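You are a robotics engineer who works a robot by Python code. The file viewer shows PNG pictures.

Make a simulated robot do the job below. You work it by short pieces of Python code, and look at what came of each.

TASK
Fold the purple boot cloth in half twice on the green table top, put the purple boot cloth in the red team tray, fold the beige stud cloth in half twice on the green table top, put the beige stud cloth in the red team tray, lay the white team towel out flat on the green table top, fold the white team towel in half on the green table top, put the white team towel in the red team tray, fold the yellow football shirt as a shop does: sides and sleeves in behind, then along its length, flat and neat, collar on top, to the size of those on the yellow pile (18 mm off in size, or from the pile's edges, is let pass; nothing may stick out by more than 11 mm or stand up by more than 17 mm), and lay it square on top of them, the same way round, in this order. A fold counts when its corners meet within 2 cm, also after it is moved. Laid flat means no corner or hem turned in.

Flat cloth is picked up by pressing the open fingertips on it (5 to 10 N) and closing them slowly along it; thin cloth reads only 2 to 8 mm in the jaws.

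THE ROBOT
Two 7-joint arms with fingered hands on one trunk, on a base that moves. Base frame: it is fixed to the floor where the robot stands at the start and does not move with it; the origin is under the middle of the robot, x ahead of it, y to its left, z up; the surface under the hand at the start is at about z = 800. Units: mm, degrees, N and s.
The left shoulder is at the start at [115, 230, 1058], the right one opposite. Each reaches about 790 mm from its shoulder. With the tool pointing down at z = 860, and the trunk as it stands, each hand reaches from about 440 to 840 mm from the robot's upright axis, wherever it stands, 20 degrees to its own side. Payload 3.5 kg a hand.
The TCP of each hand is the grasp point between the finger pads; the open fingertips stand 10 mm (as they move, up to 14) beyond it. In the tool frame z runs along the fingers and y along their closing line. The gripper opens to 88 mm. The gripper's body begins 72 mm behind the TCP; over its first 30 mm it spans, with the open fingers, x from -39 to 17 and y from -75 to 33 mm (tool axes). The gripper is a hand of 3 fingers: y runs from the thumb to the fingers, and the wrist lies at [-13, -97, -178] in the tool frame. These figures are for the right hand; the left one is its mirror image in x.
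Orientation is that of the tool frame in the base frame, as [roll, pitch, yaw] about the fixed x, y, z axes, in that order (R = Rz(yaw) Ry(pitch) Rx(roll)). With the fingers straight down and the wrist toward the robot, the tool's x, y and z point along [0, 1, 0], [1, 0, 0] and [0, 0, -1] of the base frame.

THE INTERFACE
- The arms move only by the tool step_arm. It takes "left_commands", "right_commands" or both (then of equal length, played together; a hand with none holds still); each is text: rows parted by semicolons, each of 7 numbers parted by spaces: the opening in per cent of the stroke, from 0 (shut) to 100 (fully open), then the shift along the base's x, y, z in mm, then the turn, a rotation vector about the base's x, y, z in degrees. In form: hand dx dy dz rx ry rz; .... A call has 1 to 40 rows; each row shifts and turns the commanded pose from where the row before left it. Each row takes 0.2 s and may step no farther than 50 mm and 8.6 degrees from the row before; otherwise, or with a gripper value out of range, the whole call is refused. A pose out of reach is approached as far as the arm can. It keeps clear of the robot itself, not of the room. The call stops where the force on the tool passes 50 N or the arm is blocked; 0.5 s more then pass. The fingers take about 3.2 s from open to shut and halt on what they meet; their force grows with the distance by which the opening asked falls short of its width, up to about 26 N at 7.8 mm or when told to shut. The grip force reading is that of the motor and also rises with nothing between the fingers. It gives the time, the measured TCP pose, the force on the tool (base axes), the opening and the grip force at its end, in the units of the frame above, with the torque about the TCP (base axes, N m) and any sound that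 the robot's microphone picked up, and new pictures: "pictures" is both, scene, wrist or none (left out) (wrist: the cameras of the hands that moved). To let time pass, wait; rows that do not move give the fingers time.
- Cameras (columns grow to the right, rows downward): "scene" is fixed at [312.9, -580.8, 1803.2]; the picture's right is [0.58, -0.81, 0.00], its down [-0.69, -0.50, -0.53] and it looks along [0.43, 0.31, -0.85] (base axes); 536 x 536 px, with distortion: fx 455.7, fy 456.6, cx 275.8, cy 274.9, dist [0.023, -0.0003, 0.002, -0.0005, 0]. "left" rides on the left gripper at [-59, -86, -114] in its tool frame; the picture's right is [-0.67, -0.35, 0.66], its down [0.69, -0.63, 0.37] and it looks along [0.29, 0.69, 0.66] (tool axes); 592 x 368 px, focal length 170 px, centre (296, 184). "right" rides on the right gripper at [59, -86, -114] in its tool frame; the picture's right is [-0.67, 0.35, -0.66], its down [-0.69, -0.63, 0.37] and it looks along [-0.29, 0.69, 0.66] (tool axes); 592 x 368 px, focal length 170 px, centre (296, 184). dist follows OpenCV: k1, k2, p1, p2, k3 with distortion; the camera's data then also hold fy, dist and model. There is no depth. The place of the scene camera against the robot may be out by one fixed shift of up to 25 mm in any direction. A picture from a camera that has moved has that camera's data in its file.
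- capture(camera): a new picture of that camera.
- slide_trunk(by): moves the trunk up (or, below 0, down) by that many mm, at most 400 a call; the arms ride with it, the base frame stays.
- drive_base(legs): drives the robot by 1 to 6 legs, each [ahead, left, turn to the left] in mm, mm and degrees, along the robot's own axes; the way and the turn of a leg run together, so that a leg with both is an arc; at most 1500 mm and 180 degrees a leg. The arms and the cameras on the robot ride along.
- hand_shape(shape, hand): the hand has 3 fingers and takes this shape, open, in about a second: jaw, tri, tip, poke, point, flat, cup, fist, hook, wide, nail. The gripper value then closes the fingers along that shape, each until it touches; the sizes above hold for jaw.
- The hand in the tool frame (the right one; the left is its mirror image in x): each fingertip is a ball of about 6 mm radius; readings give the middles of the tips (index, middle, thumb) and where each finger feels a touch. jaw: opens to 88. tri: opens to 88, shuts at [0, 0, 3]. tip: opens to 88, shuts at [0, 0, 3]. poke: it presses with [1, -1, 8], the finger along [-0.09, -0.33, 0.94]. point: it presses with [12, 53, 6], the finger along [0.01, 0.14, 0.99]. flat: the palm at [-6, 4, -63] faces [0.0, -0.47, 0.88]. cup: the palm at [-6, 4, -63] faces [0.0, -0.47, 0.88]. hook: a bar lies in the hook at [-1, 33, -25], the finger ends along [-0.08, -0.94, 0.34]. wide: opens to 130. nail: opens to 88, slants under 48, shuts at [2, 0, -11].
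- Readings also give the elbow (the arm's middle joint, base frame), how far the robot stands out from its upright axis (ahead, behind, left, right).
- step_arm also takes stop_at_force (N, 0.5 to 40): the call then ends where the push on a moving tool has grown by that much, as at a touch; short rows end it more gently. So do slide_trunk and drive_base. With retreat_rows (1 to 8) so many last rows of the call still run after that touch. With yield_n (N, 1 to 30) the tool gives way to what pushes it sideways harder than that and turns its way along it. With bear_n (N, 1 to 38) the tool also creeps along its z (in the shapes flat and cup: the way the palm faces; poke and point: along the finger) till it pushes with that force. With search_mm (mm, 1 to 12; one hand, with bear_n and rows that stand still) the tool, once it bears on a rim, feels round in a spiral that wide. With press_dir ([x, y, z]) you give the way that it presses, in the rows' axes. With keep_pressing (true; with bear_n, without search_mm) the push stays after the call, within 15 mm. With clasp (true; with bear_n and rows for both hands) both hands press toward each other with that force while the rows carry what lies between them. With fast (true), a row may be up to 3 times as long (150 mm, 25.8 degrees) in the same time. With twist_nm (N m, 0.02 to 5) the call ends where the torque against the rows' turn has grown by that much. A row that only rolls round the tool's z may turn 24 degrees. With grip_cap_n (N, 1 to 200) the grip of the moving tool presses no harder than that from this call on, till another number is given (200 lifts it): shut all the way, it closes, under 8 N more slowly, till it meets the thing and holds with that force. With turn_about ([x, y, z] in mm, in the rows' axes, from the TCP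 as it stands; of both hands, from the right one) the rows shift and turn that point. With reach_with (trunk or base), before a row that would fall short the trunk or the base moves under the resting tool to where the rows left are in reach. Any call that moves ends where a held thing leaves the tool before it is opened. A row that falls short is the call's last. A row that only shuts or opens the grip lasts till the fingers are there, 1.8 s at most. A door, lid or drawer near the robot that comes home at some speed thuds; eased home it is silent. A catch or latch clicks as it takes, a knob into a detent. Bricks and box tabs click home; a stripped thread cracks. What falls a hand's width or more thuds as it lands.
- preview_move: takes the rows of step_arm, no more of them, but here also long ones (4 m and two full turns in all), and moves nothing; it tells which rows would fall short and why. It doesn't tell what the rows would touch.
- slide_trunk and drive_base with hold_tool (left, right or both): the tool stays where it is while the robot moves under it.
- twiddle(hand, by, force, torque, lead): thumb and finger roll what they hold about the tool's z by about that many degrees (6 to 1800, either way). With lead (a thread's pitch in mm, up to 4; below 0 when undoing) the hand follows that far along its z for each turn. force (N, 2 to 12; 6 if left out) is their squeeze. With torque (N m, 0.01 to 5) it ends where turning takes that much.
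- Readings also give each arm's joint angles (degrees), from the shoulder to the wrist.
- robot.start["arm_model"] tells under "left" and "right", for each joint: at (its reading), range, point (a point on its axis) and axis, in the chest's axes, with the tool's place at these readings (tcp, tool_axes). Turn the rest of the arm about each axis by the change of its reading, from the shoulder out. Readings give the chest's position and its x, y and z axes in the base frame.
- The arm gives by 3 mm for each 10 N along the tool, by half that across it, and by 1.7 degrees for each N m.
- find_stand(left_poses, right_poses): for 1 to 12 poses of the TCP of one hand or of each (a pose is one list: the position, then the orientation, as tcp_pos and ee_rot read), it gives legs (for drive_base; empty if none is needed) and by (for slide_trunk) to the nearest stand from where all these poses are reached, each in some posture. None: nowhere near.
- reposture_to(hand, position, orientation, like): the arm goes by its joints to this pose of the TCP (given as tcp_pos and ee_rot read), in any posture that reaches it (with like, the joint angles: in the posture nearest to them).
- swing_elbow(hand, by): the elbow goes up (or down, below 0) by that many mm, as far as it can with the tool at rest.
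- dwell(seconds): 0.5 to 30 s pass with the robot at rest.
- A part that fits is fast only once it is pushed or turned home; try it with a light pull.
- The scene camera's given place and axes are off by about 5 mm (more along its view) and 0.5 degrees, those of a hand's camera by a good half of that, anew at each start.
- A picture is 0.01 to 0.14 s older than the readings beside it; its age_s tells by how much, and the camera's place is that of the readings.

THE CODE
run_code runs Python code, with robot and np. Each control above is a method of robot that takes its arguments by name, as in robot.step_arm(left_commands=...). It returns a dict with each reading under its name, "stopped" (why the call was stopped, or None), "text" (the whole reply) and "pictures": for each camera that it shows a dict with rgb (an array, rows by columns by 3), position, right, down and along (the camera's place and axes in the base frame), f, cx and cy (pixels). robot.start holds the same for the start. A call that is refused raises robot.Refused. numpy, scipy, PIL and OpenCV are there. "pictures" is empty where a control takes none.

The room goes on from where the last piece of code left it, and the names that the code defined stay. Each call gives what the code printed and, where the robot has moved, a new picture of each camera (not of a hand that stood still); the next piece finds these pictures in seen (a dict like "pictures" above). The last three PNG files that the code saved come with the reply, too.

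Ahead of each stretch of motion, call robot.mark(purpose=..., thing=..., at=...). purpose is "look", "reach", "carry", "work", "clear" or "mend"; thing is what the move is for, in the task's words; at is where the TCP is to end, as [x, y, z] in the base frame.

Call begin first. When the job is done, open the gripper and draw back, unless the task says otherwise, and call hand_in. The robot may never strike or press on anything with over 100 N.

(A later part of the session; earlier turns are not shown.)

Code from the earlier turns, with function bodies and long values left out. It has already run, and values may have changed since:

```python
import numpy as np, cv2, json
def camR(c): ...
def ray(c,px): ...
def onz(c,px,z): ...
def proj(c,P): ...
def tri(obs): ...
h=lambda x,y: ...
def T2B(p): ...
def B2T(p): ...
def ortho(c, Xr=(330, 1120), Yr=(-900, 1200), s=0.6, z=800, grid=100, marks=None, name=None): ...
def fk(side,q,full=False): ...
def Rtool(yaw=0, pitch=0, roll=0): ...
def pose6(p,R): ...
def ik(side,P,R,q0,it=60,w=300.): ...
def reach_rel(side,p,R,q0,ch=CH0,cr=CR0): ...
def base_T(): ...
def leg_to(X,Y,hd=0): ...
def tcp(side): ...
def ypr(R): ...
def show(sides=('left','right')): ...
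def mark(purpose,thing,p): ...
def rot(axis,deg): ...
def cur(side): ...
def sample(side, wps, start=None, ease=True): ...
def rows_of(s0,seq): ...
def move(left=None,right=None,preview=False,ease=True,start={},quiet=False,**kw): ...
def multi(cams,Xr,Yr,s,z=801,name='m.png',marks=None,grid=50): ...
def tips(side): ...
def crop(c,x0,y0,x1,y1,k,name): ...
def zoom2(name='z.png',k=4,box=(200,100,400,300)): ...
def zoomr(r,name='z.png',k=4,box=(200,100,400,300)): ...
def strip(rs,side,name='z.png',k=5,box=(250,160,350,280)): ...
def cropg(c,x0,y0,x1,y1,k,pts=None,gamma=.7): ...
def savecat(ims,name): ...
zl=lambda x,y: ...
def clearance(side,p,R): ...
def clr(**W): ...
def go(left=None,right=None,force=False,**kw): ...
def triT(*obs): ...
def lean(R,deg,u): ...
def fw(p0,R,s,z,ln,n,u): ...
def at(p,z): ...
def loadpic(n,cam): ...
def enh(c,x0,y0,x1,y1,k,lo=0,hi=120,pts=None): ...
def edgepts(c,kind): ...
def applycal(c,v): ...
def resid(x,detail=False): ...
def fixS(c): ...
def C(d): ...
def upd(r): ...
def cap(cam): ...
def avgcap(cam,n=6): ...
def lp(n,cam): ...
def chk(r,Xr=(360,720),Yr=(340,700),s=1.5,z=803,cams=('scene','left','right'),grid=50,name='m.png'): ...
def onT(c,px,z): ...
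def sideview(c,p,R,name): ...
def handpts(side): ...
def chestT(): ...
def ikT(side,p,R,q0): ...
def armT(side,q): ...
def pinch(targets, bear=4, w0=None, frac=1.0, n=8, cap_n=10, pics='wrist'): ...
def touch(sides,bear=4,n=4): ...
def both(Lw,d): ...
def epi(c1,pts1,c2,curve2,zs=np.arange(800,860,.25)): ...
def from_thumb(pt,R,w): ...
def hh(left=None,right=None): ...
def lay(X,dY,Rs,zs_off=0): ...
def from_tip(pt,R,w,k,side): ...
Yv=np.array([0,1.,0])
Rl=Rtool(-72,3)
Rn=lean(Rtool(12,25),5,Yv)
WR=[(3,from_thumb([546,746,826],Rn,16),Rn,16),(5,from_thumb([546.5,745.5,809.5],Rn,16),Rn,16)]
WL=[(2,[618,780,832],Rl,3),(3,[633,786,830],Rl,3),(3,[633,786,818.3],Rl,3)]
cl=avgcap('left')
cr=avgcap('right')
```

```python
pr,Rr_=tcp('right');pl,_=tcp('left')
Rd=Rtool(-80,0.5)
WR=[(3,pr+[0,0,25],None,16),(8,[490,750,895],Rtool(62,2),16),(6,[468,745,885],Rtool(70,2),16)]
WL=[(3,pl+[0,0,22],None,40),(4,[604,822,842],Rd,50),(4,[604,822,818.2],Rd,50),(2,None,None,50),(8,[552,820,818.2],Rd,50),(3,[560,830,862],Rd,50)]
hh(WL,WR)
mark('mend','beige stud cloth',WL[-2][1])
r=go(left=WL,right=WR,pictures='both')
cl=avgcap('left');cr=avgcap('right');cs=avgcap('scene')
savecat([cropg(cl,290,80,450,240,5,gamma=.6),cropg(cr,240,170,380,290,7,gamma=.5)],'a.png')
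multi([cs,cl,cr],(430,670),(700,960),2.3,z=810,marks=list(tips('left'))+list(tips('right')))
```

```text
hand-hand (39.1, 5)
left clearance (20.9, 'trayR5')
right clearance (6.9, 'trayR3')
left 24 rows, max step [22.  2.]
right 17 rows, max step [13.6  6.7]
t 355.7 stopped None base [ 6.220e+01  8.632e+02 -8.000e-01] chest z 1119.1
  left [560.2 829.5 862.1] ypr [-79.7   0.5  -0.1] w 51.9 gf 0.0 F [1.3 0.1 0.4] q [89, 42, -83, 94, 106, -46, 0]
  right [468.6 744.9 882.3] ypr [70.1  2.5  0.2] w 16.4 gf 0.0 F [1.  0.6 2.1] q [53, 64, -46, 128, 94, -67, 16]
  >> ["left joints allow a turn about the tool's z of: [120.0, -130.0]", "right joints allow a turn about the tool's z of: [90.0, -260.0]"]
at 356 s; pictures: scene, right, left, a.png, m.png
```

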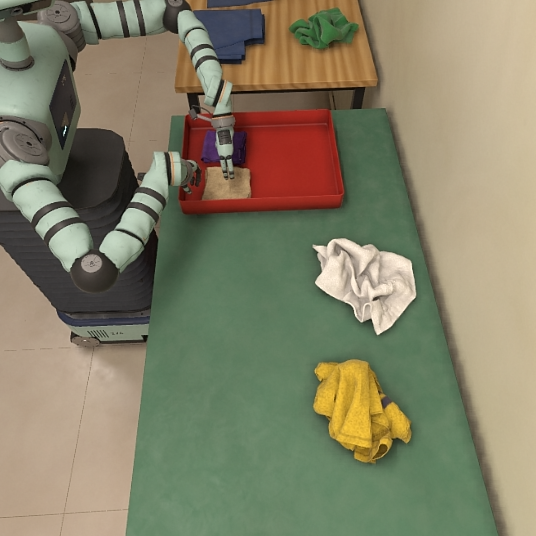

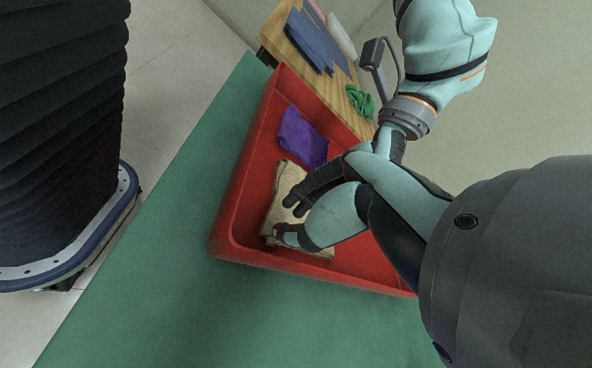

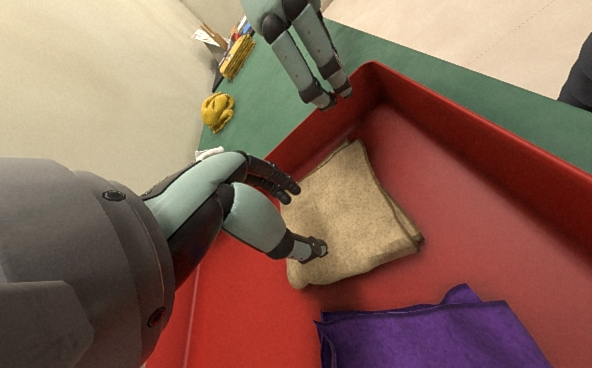

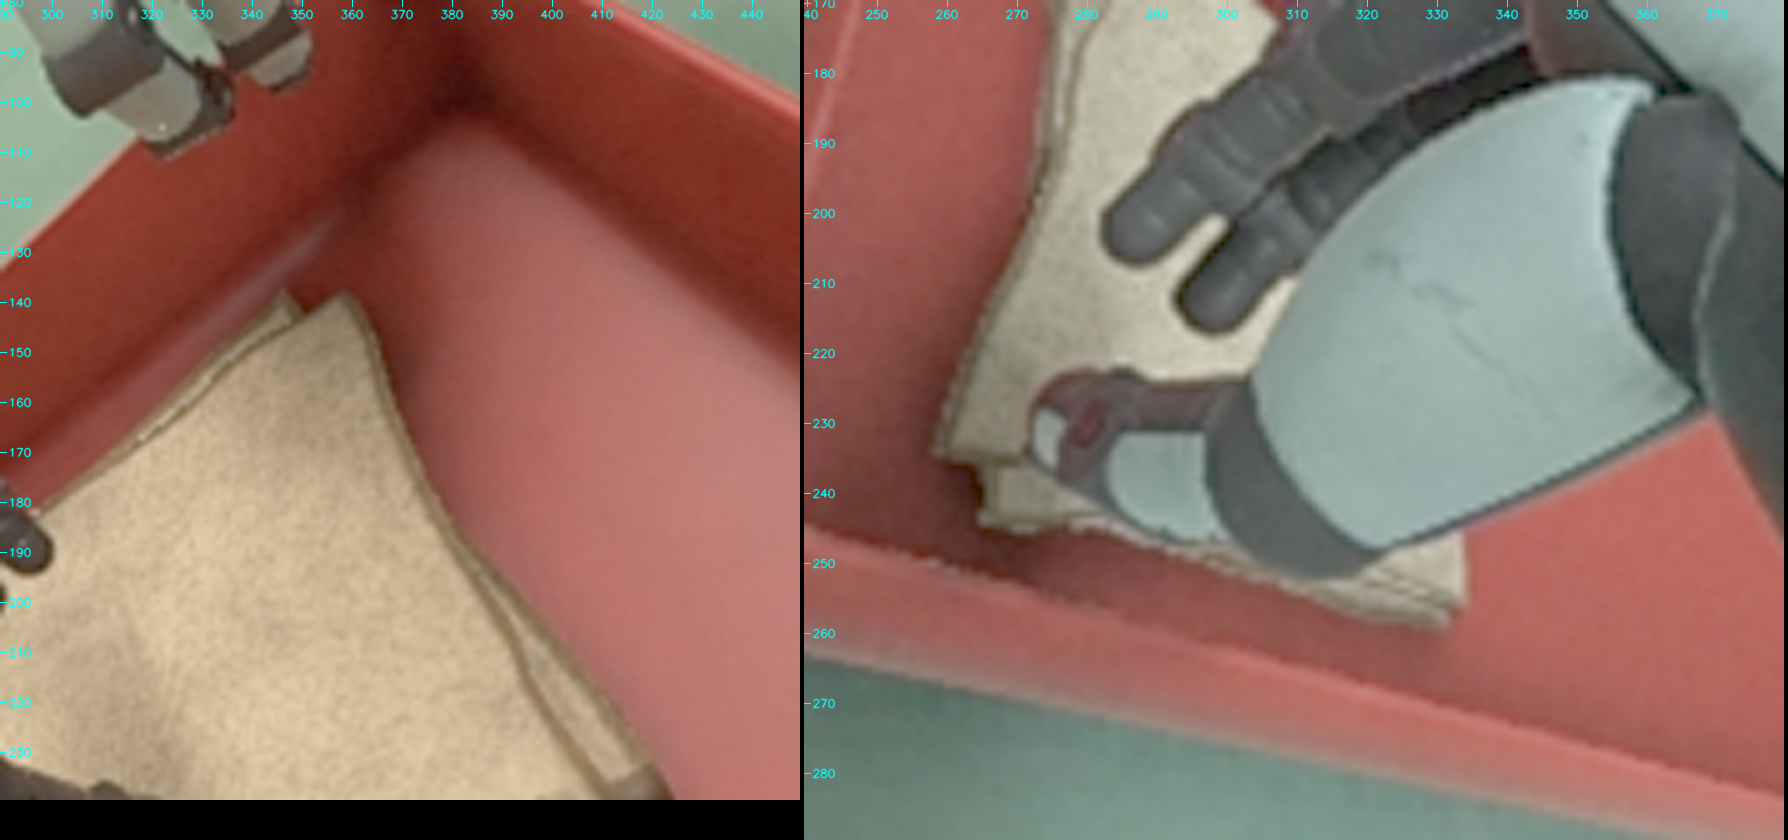

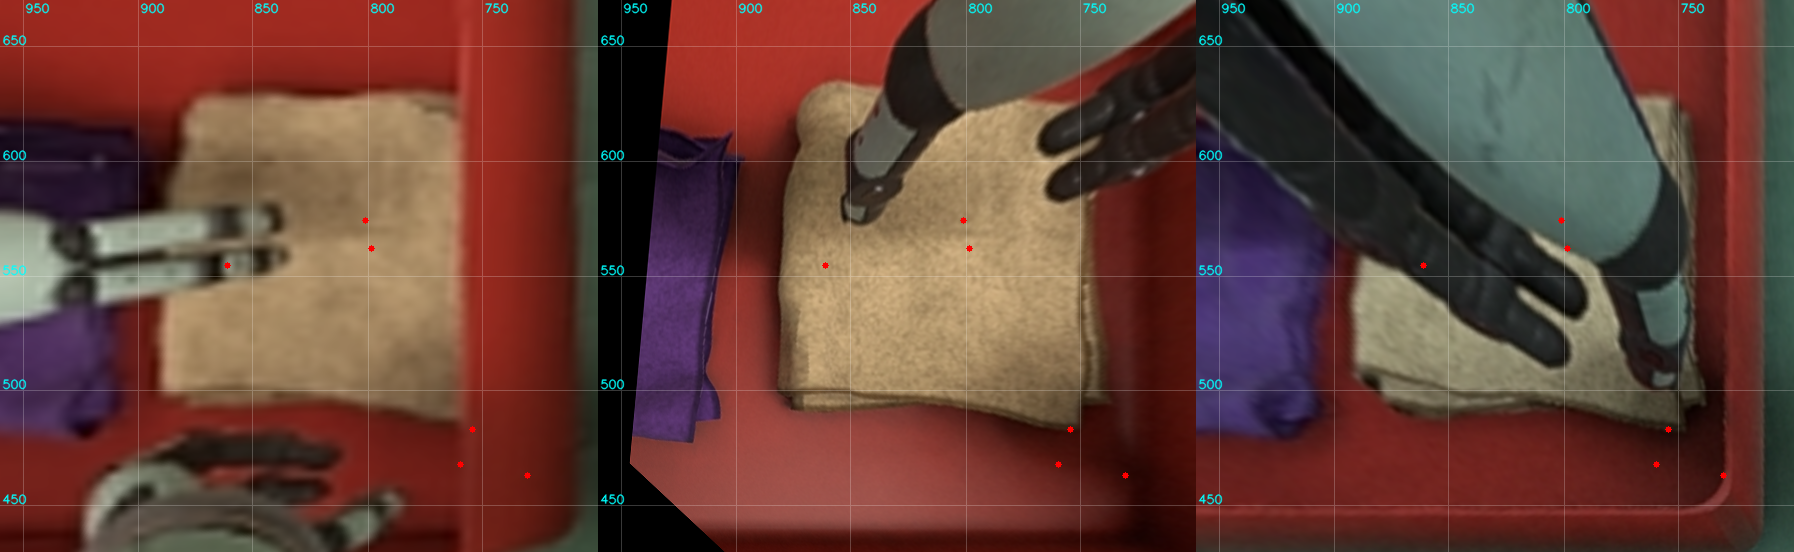

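```python
print('c4',triT((cl,(358.7,137.5)),(cr,(258,234.5))))
print('c3',triT((cl,(346,137.3)),(cr,(264.7,244.5))))
print('spines',onT(cr,(331.5,259),805),onT(cr,(334,256),812))
savecat([cropg(cr,250,205,295,255,18,gamma=.5),cropg(cl,335,128,380,178,18,gamma=.5)],'a.png')
```

```text
c4 ([483.6, 748.0, 807.4], [[-0.4, 0.1], [-0.3, -0.2]])
c3 ([494.2, 737.8, 810.6], [[0.4, -0.1], [0.3, 0.2]])
spines [[627.3 747.9 805. ]] [[625.1 751.4 812. ]]
at 356 s; pictures: a.png
```

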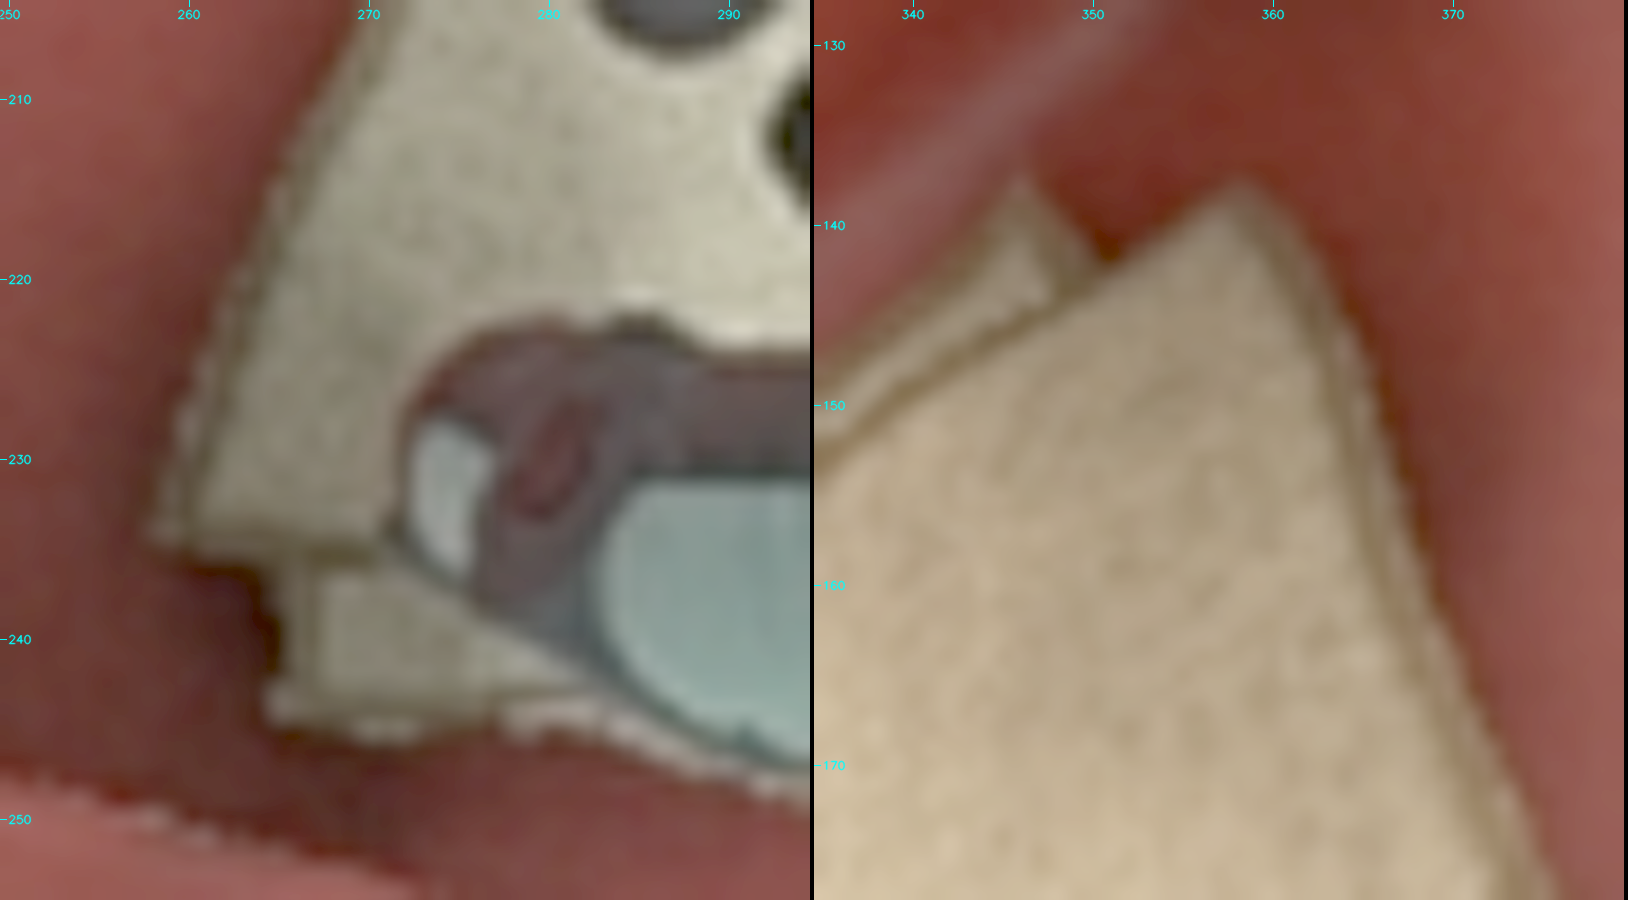

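```python
WL=[(4,[540,822,830],Rd,50),(3,[540,822,818.2],Rd,50),(1,None,None,50),(7,[540,799.5,818.2],Rd,50),(3,[545,815,862],Rd,50)]
hh(WL,None)
mark('work','beige stud cloth',WL[-2][1])
r=go(left=WL,pictures='both')
cl=avgcap('left');cr=avgcap('right');cs=avgcap('scene')
savecat([cropg(cl,300,100,400,200,8,gamma=.55),cropg(cr,240,205,340,275,10,gamma=.5)],'a.png')
```

```text
hand-hand (38.7, 14)
left clearance (32.5, 'table5')
left 18 rows, max step [22.5  0.1]
t 359.8 stopped None base [ 6.220e+01  8.632e+02 -8.000e-01] chest z 1117.6
  left [545.5 815.1 862.1] ypr [-80.3   0.4  -0.1] w 51.5 gf 0.1 F [-0.1 -0.2  0.5] q [91, 40, -85, 96, 103, -45, 5]
  >> ["left joints allow a turn about the tool's z of: [120.0, -120.0]"]
at 360 s; pictures: scene, left, a.png
```

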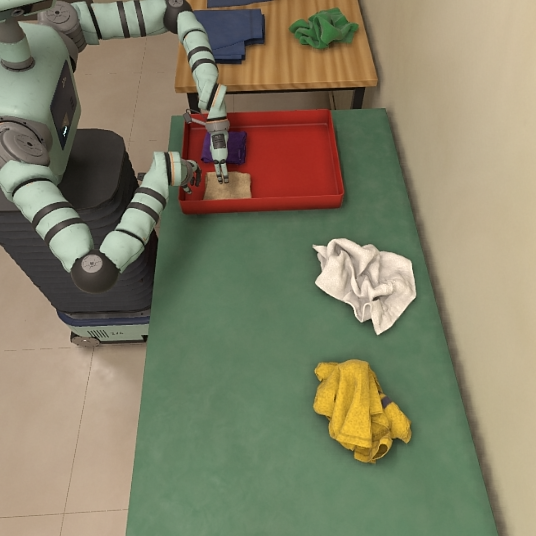

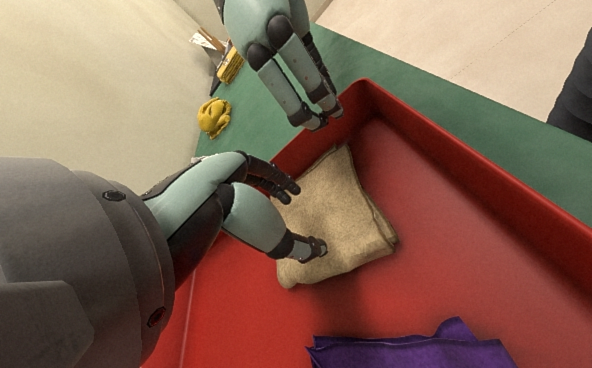

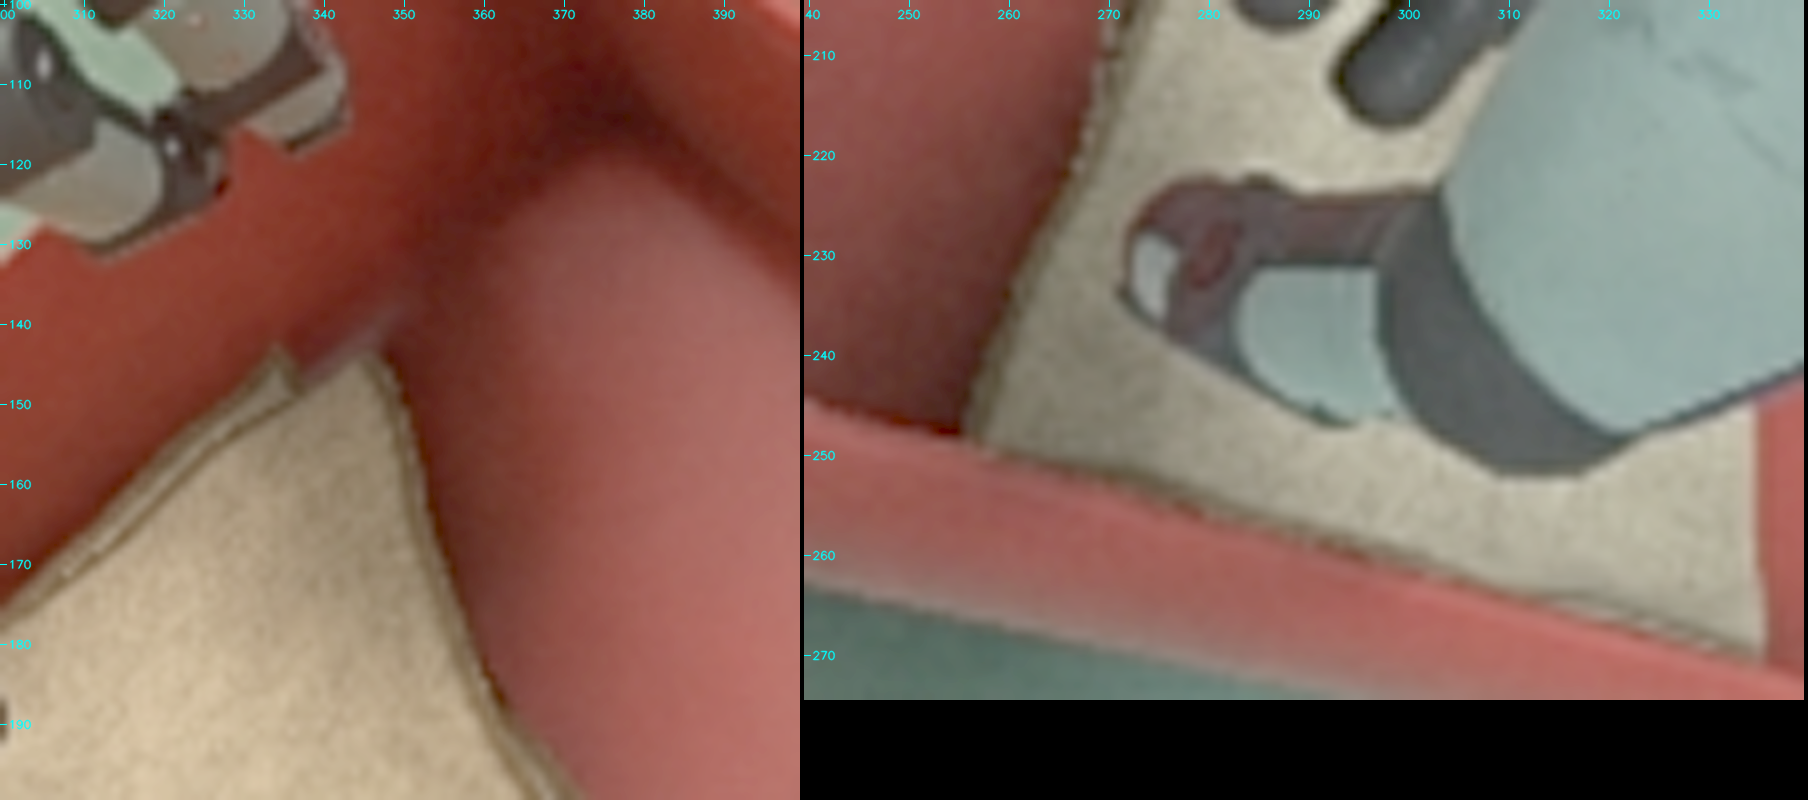

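```python
for z in (805,808,811,814,817): print(z,'c4',onT(cl,(345,142.5),z).round(1),'c3',onT(cl,(334,142.5),z).round(1))
print('rim inner',onT(cr,(256,248),857),onT(cr,(335,270),857))
print('wall foot',onT(cl,(346,137),804),onT(cl,(375,118),804))
```

```text
805 c4 [[484.1 724.5 805. ]] c3 [[495.8 711.1 805. ]]
808 c4 [[483.9 727.4 808. ]] c3 [[495.3 714.3 808. ]]
811 c4 [[483.7 730.4 811. ]] c3 [[494.9 717.5 811. ]]
814 c4 [[483.5 733.4 814. ]] c3 [[494.5 720.7 814. ]]
817 c4 [[483.3 736.4 817. ]] c3 [[494.1 724.  817. ]]
rim inner [[458.3 718.4 857. ]] [[565.7 718.3 857. ]]
wall foot [[479.2 716.6 804. ]] [[440.1 722.7 804. ]]
at 360 s; pictures: none, as the robot has not moved
```

```python
WL=[(4,[535,806,830],Rd,50),(3,[535,806,818.2],Rd,50),(1,None,None,50),(4,[535,799.5,818.2],Rd,50),(3,[545,815,862],Rd,50)]
mark('work','beige stud cloth',WL[-2][1])
r=go(left=WL,pictures='both')
cl=avgcap('left');cr=avgcap('right');cs=avgcap('scene')
savecat([cropg(cl,300,100,400,200,8,gamma=.55),cropg(cl,290,305,400,368,8,gamma=.45)],'a.png')
savecat([cropg(cr,270,95,345,180,10,gamma=.45),cropg(cs,195,125,255,175,14,gamma=.5)],'b.png')
```

```text
left clearance (32.5, 'table5')
left 15 rows, max step [22.9  0.1]
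t 363.3 stopped None base [ 6.220e+01  8.632e+02 -8.000e-01] chest z 1117.6
  left [544.7 815.2 862.2] ypr [-80.2   0.5   0.2] w 52.3 gf 0.0 F [-1.5 -0.7  1. ] q [91, 41, -84, 97, 102, -46, 6]
  >> ["left joints allow a turn about the tool's z of: [120.0, -120.0]"]
at 363 s; pictures: scene, a.png, b.png
```

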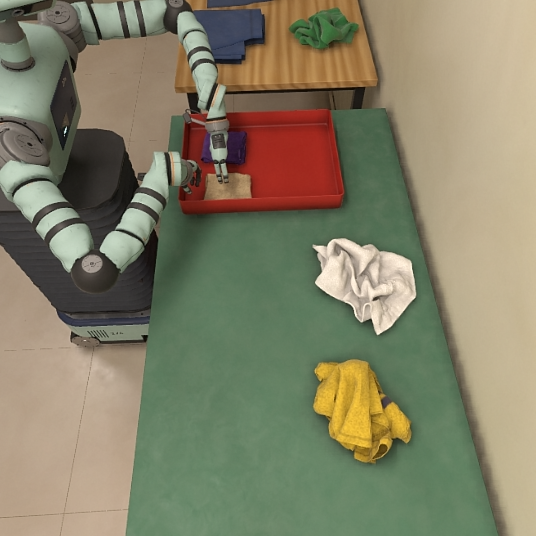

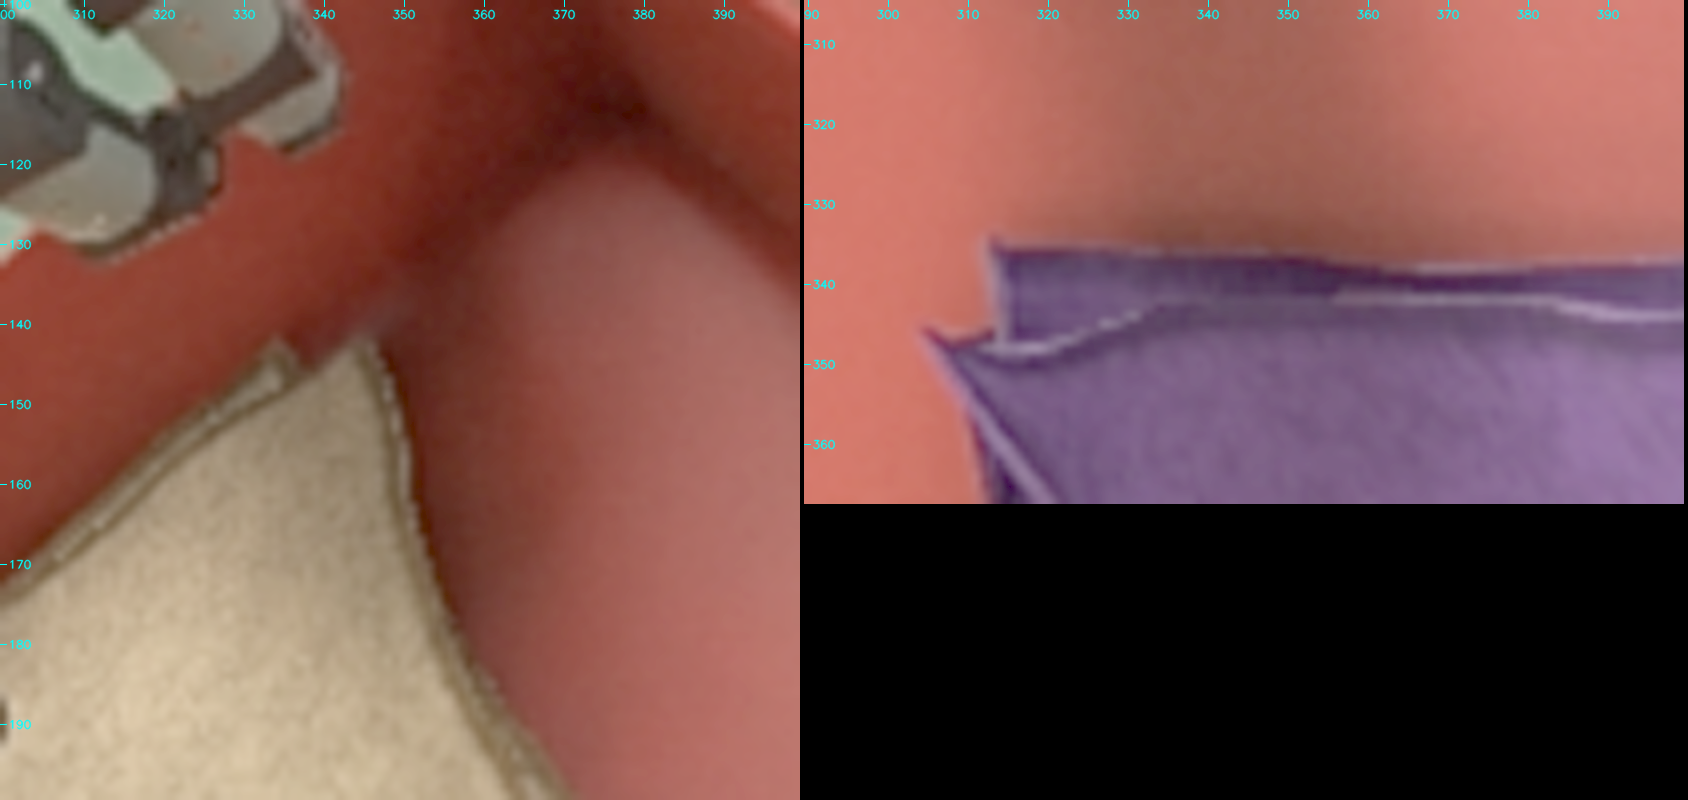

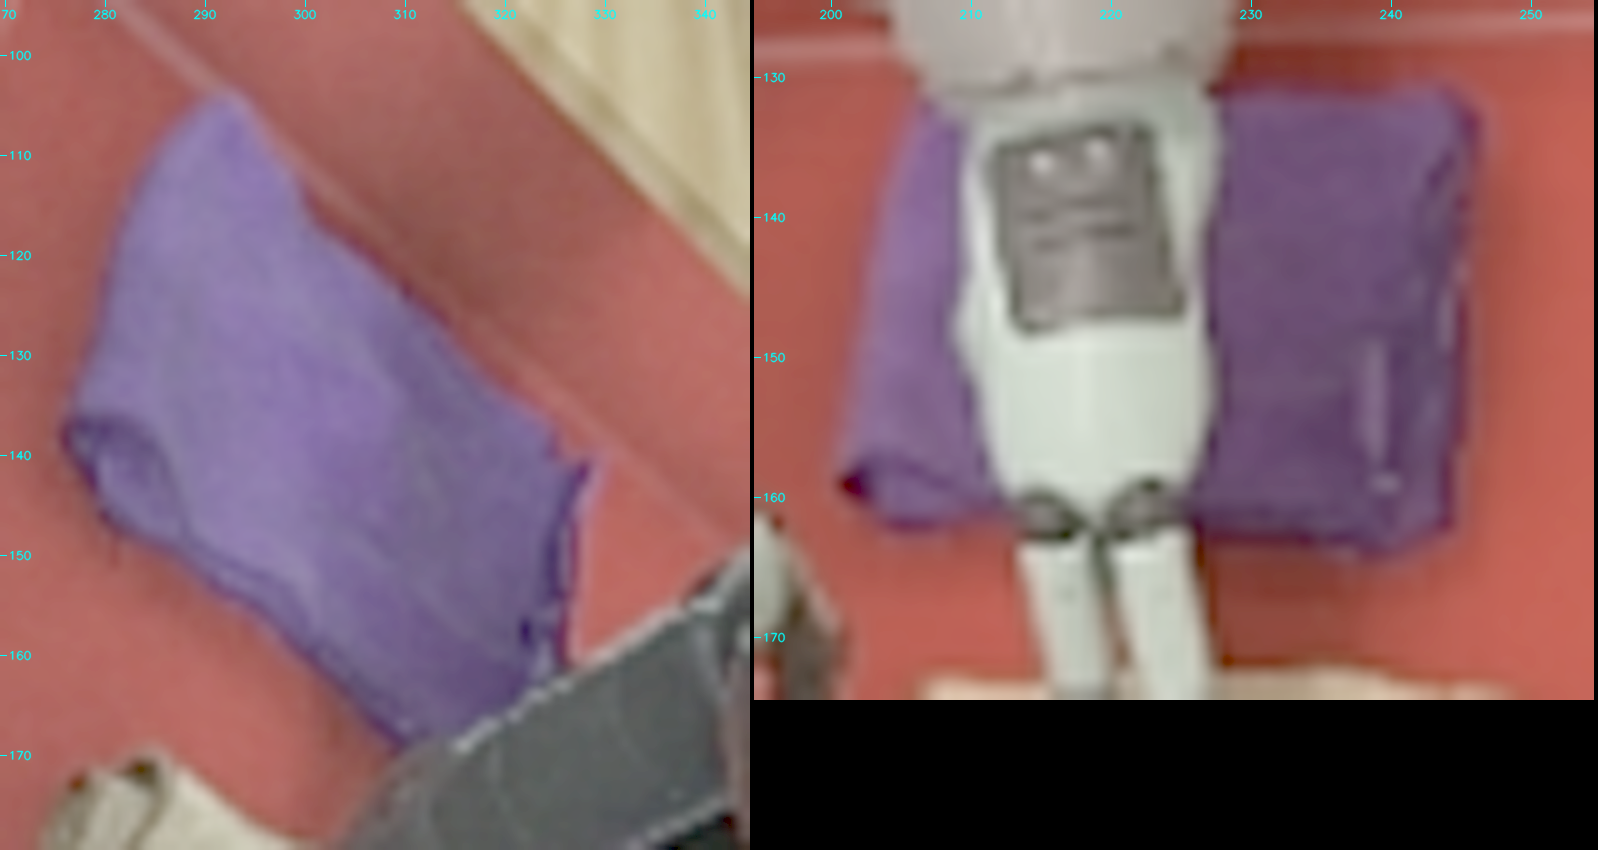

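```python
Rp_=Rtool(-75,1);Rs_=Rtool(55,3)
WL=[(6,[528,975,862],Rp_,20),(4,[528,975,817],Rp_,20)]
WR=[(7,[572,905,872],Rs_,3),(5,[578,922,819],Rs_,3),(4,[603,902,818.6],Rs_,3),(3,[622,886,817.2],Rs_,3),(3,[626,872,862],Rtool(60,3),3)]
hh(WL,WR)
mark('work','purple boot cloth',WR[-2][1])
r=go(left=WL,right=WR,pictures='both')
cl=avgcap('left');cr=avgcap('right');cs=avgcap('scene')
savecat([cv2.resize(c['rgb'],None,fx=1.6,fy=1.6,interpolation=cv2.INTER_CUBIC) for c in (cl,cr)],'a.png')
multi([cs,cl,cr],(450,670),(850,1080),2.5,z=810,marks=list(tips('left'))+list(tips('right')))
```

```text
hand-hand (16.7, 9)
left clearance (31.6, 'table5')
right clearance (32.9, 'table5')
left 10 rows, max step [38.7  0.9]
right 22 rows, max step [39.2  2.2]
t 368.9 stopped None base [ 6.220e+01  8.632e+02 -8.000e-01] chest z 1118.8
  left [528.  976.  817.7] ypr [-74.7   1.2   0.1] w 19.1 gf 0.0 F [0.6 1.9 6. ] q [77, 65, -85, 110, 101, -37, -9]
  right [626.1 871.5 862.5] ypr [59.8  2.8  0. ] w 3.5 gf 0.1 F [-0.   0.3  1.6] q [71, 33, -55, 85, 86, -67, 18]
  >> ["left joints allow a turn about the tool's z of: [240.0, 0.0]", "right joints allow a turn about the tool's z of: [130.0, -70.0]"]
at 369 s; pictures: scene, right, left, a.png, m.png
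```

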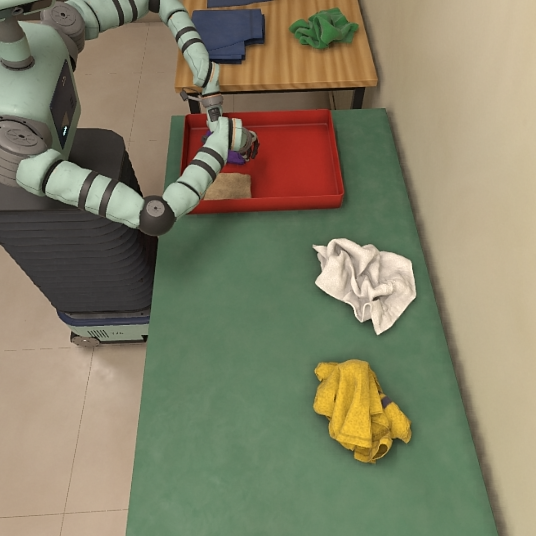

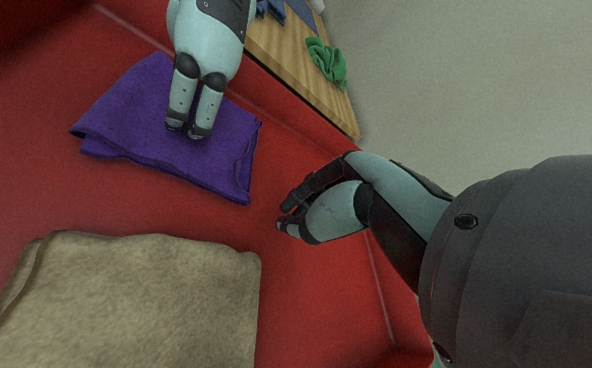

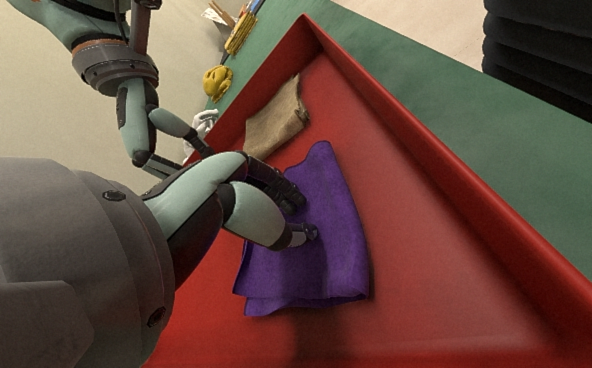

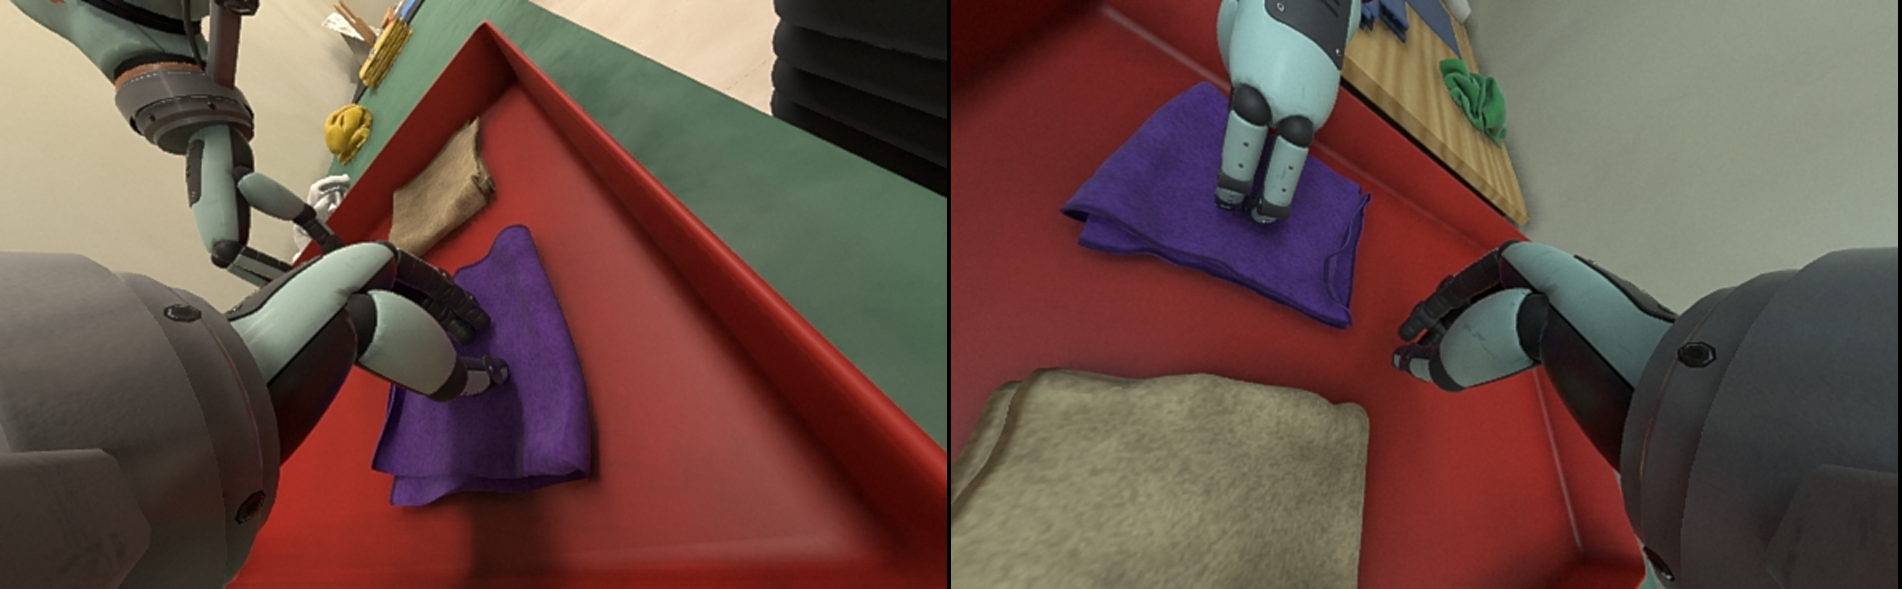

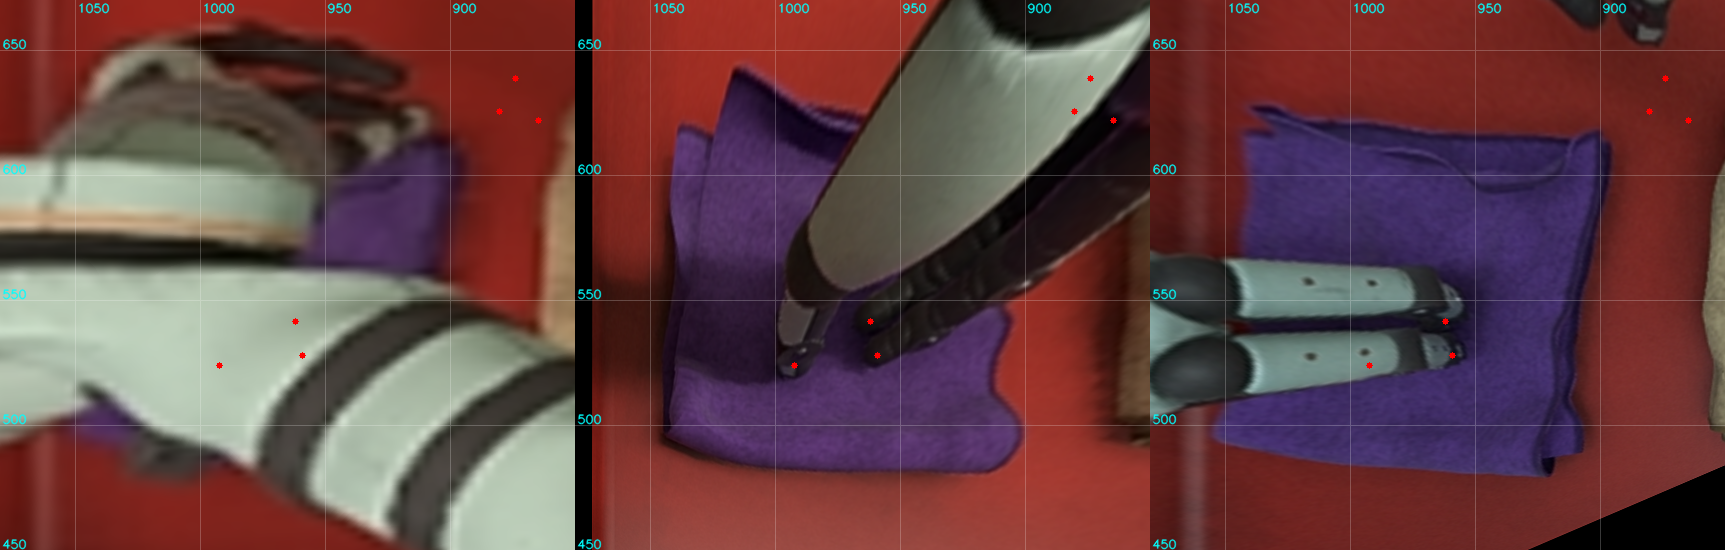

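```python
savecat([cropg(cr,225,110,275,215,9,gamma=.45),cropg(cl,222,265,282,325,14,gamma=.45)],'a.png')
print('upper',triT((cl,(232.5,292.5)),(cr,(262,122))))
print('lower',triT((cl,(243.5,315)),(cr,(255.5,114))))
print(onT(cr,(250,203),807),onT(cr,(247,205),805),onT(cr,(249,197),813))
```

```text
upper ([620.5, 1019.8, 822.8], [[-0.2, 0.1], [-0.1, 0.1]])
lower ([613.6, 1038.9, 814.6], [[-0.5, 0.3], [-0.2, 0.1]])
[[619.1 901.1 807. ]] [[616.6 898.8 805. ]] [[614.2 905.  813. ]]
at 369 s; pictures: a.png
```

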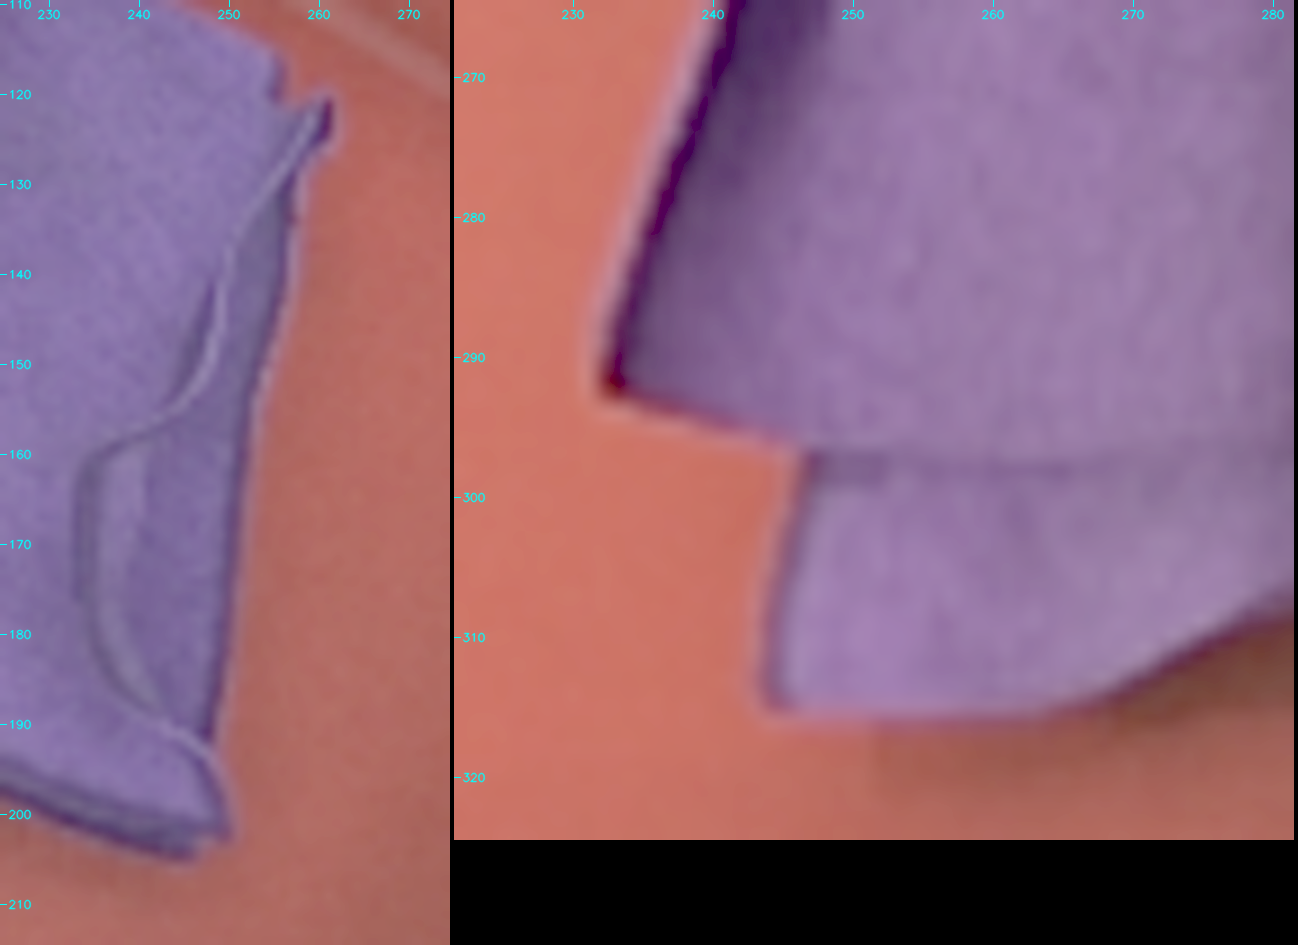

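```python
Rp_=Rtool(20,3);Rs_=Rtool(-62,-3)
WR=[(5,[604,910,850],Rp_,3),(4,[604,911,815.8],Rp_,3)]
WL=[(3,[540,990,850],Rtool(-70,0),3),(5,[603,998,852],Rs_,3),(4,[605,996,819.6],Rs_,3),(6,[609,1030,819.6],Rs_,3),(3,[600,1018,870],Rs_,3)]
hh(WL,WR)
mark('work','purple boot cloth',WL[-2][1])
r=go(left=WL,right=WR,pictures='both')
cl=avgcap('left');cr=avgcap('right');cs=avgcap('scene')
savecat([cv2.resize(c['rgb'],None,fx=1.6,fy=1.6,interpolation=cv2.INTER_CUBIC) for c in (cl,cr)],'a.png')
multi([cs,cl,cr],(450,670),(850,1080),2.5,z=812,marks=list(tips('left'))+list(tips('right')))
```

```text
hand-hand (23.0, 11)
left clearance (7.7, 'trayL4')
right clearance (31.5, 'table5')
left 21 rows, max step [25.3  1.7]
right 9 rows, max step [13.3  8. ]
t 374.3 stopped None base [ 6.220e+01  8.632e+02 -8.000e-01] chest z 1118.9
  left [ 600.1 1017.2  868.7] ypr [-62.2  -3.2  -0.2] w 4.3 gf 0.0 F [ 1.3 -0.8  0.4] q [84, 66, -83, 99, 111, -48, -3]
  right [604.2 910.9 817.1] ypr [20.4  2.9 -0.3] w 3.5 gf 0.0 F [ 0.6 -0.1  3.5] q [68, 22, -62, 91, 53, -87, 83]
  >> ["left joints allow a turn about the tool's z of: [90.0, -70.0]", "right joints allow a turn about the tool's z of: [80.0, -110.0]"]
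at 374 s; pictures: scene, right, left, a.png, m.png
```

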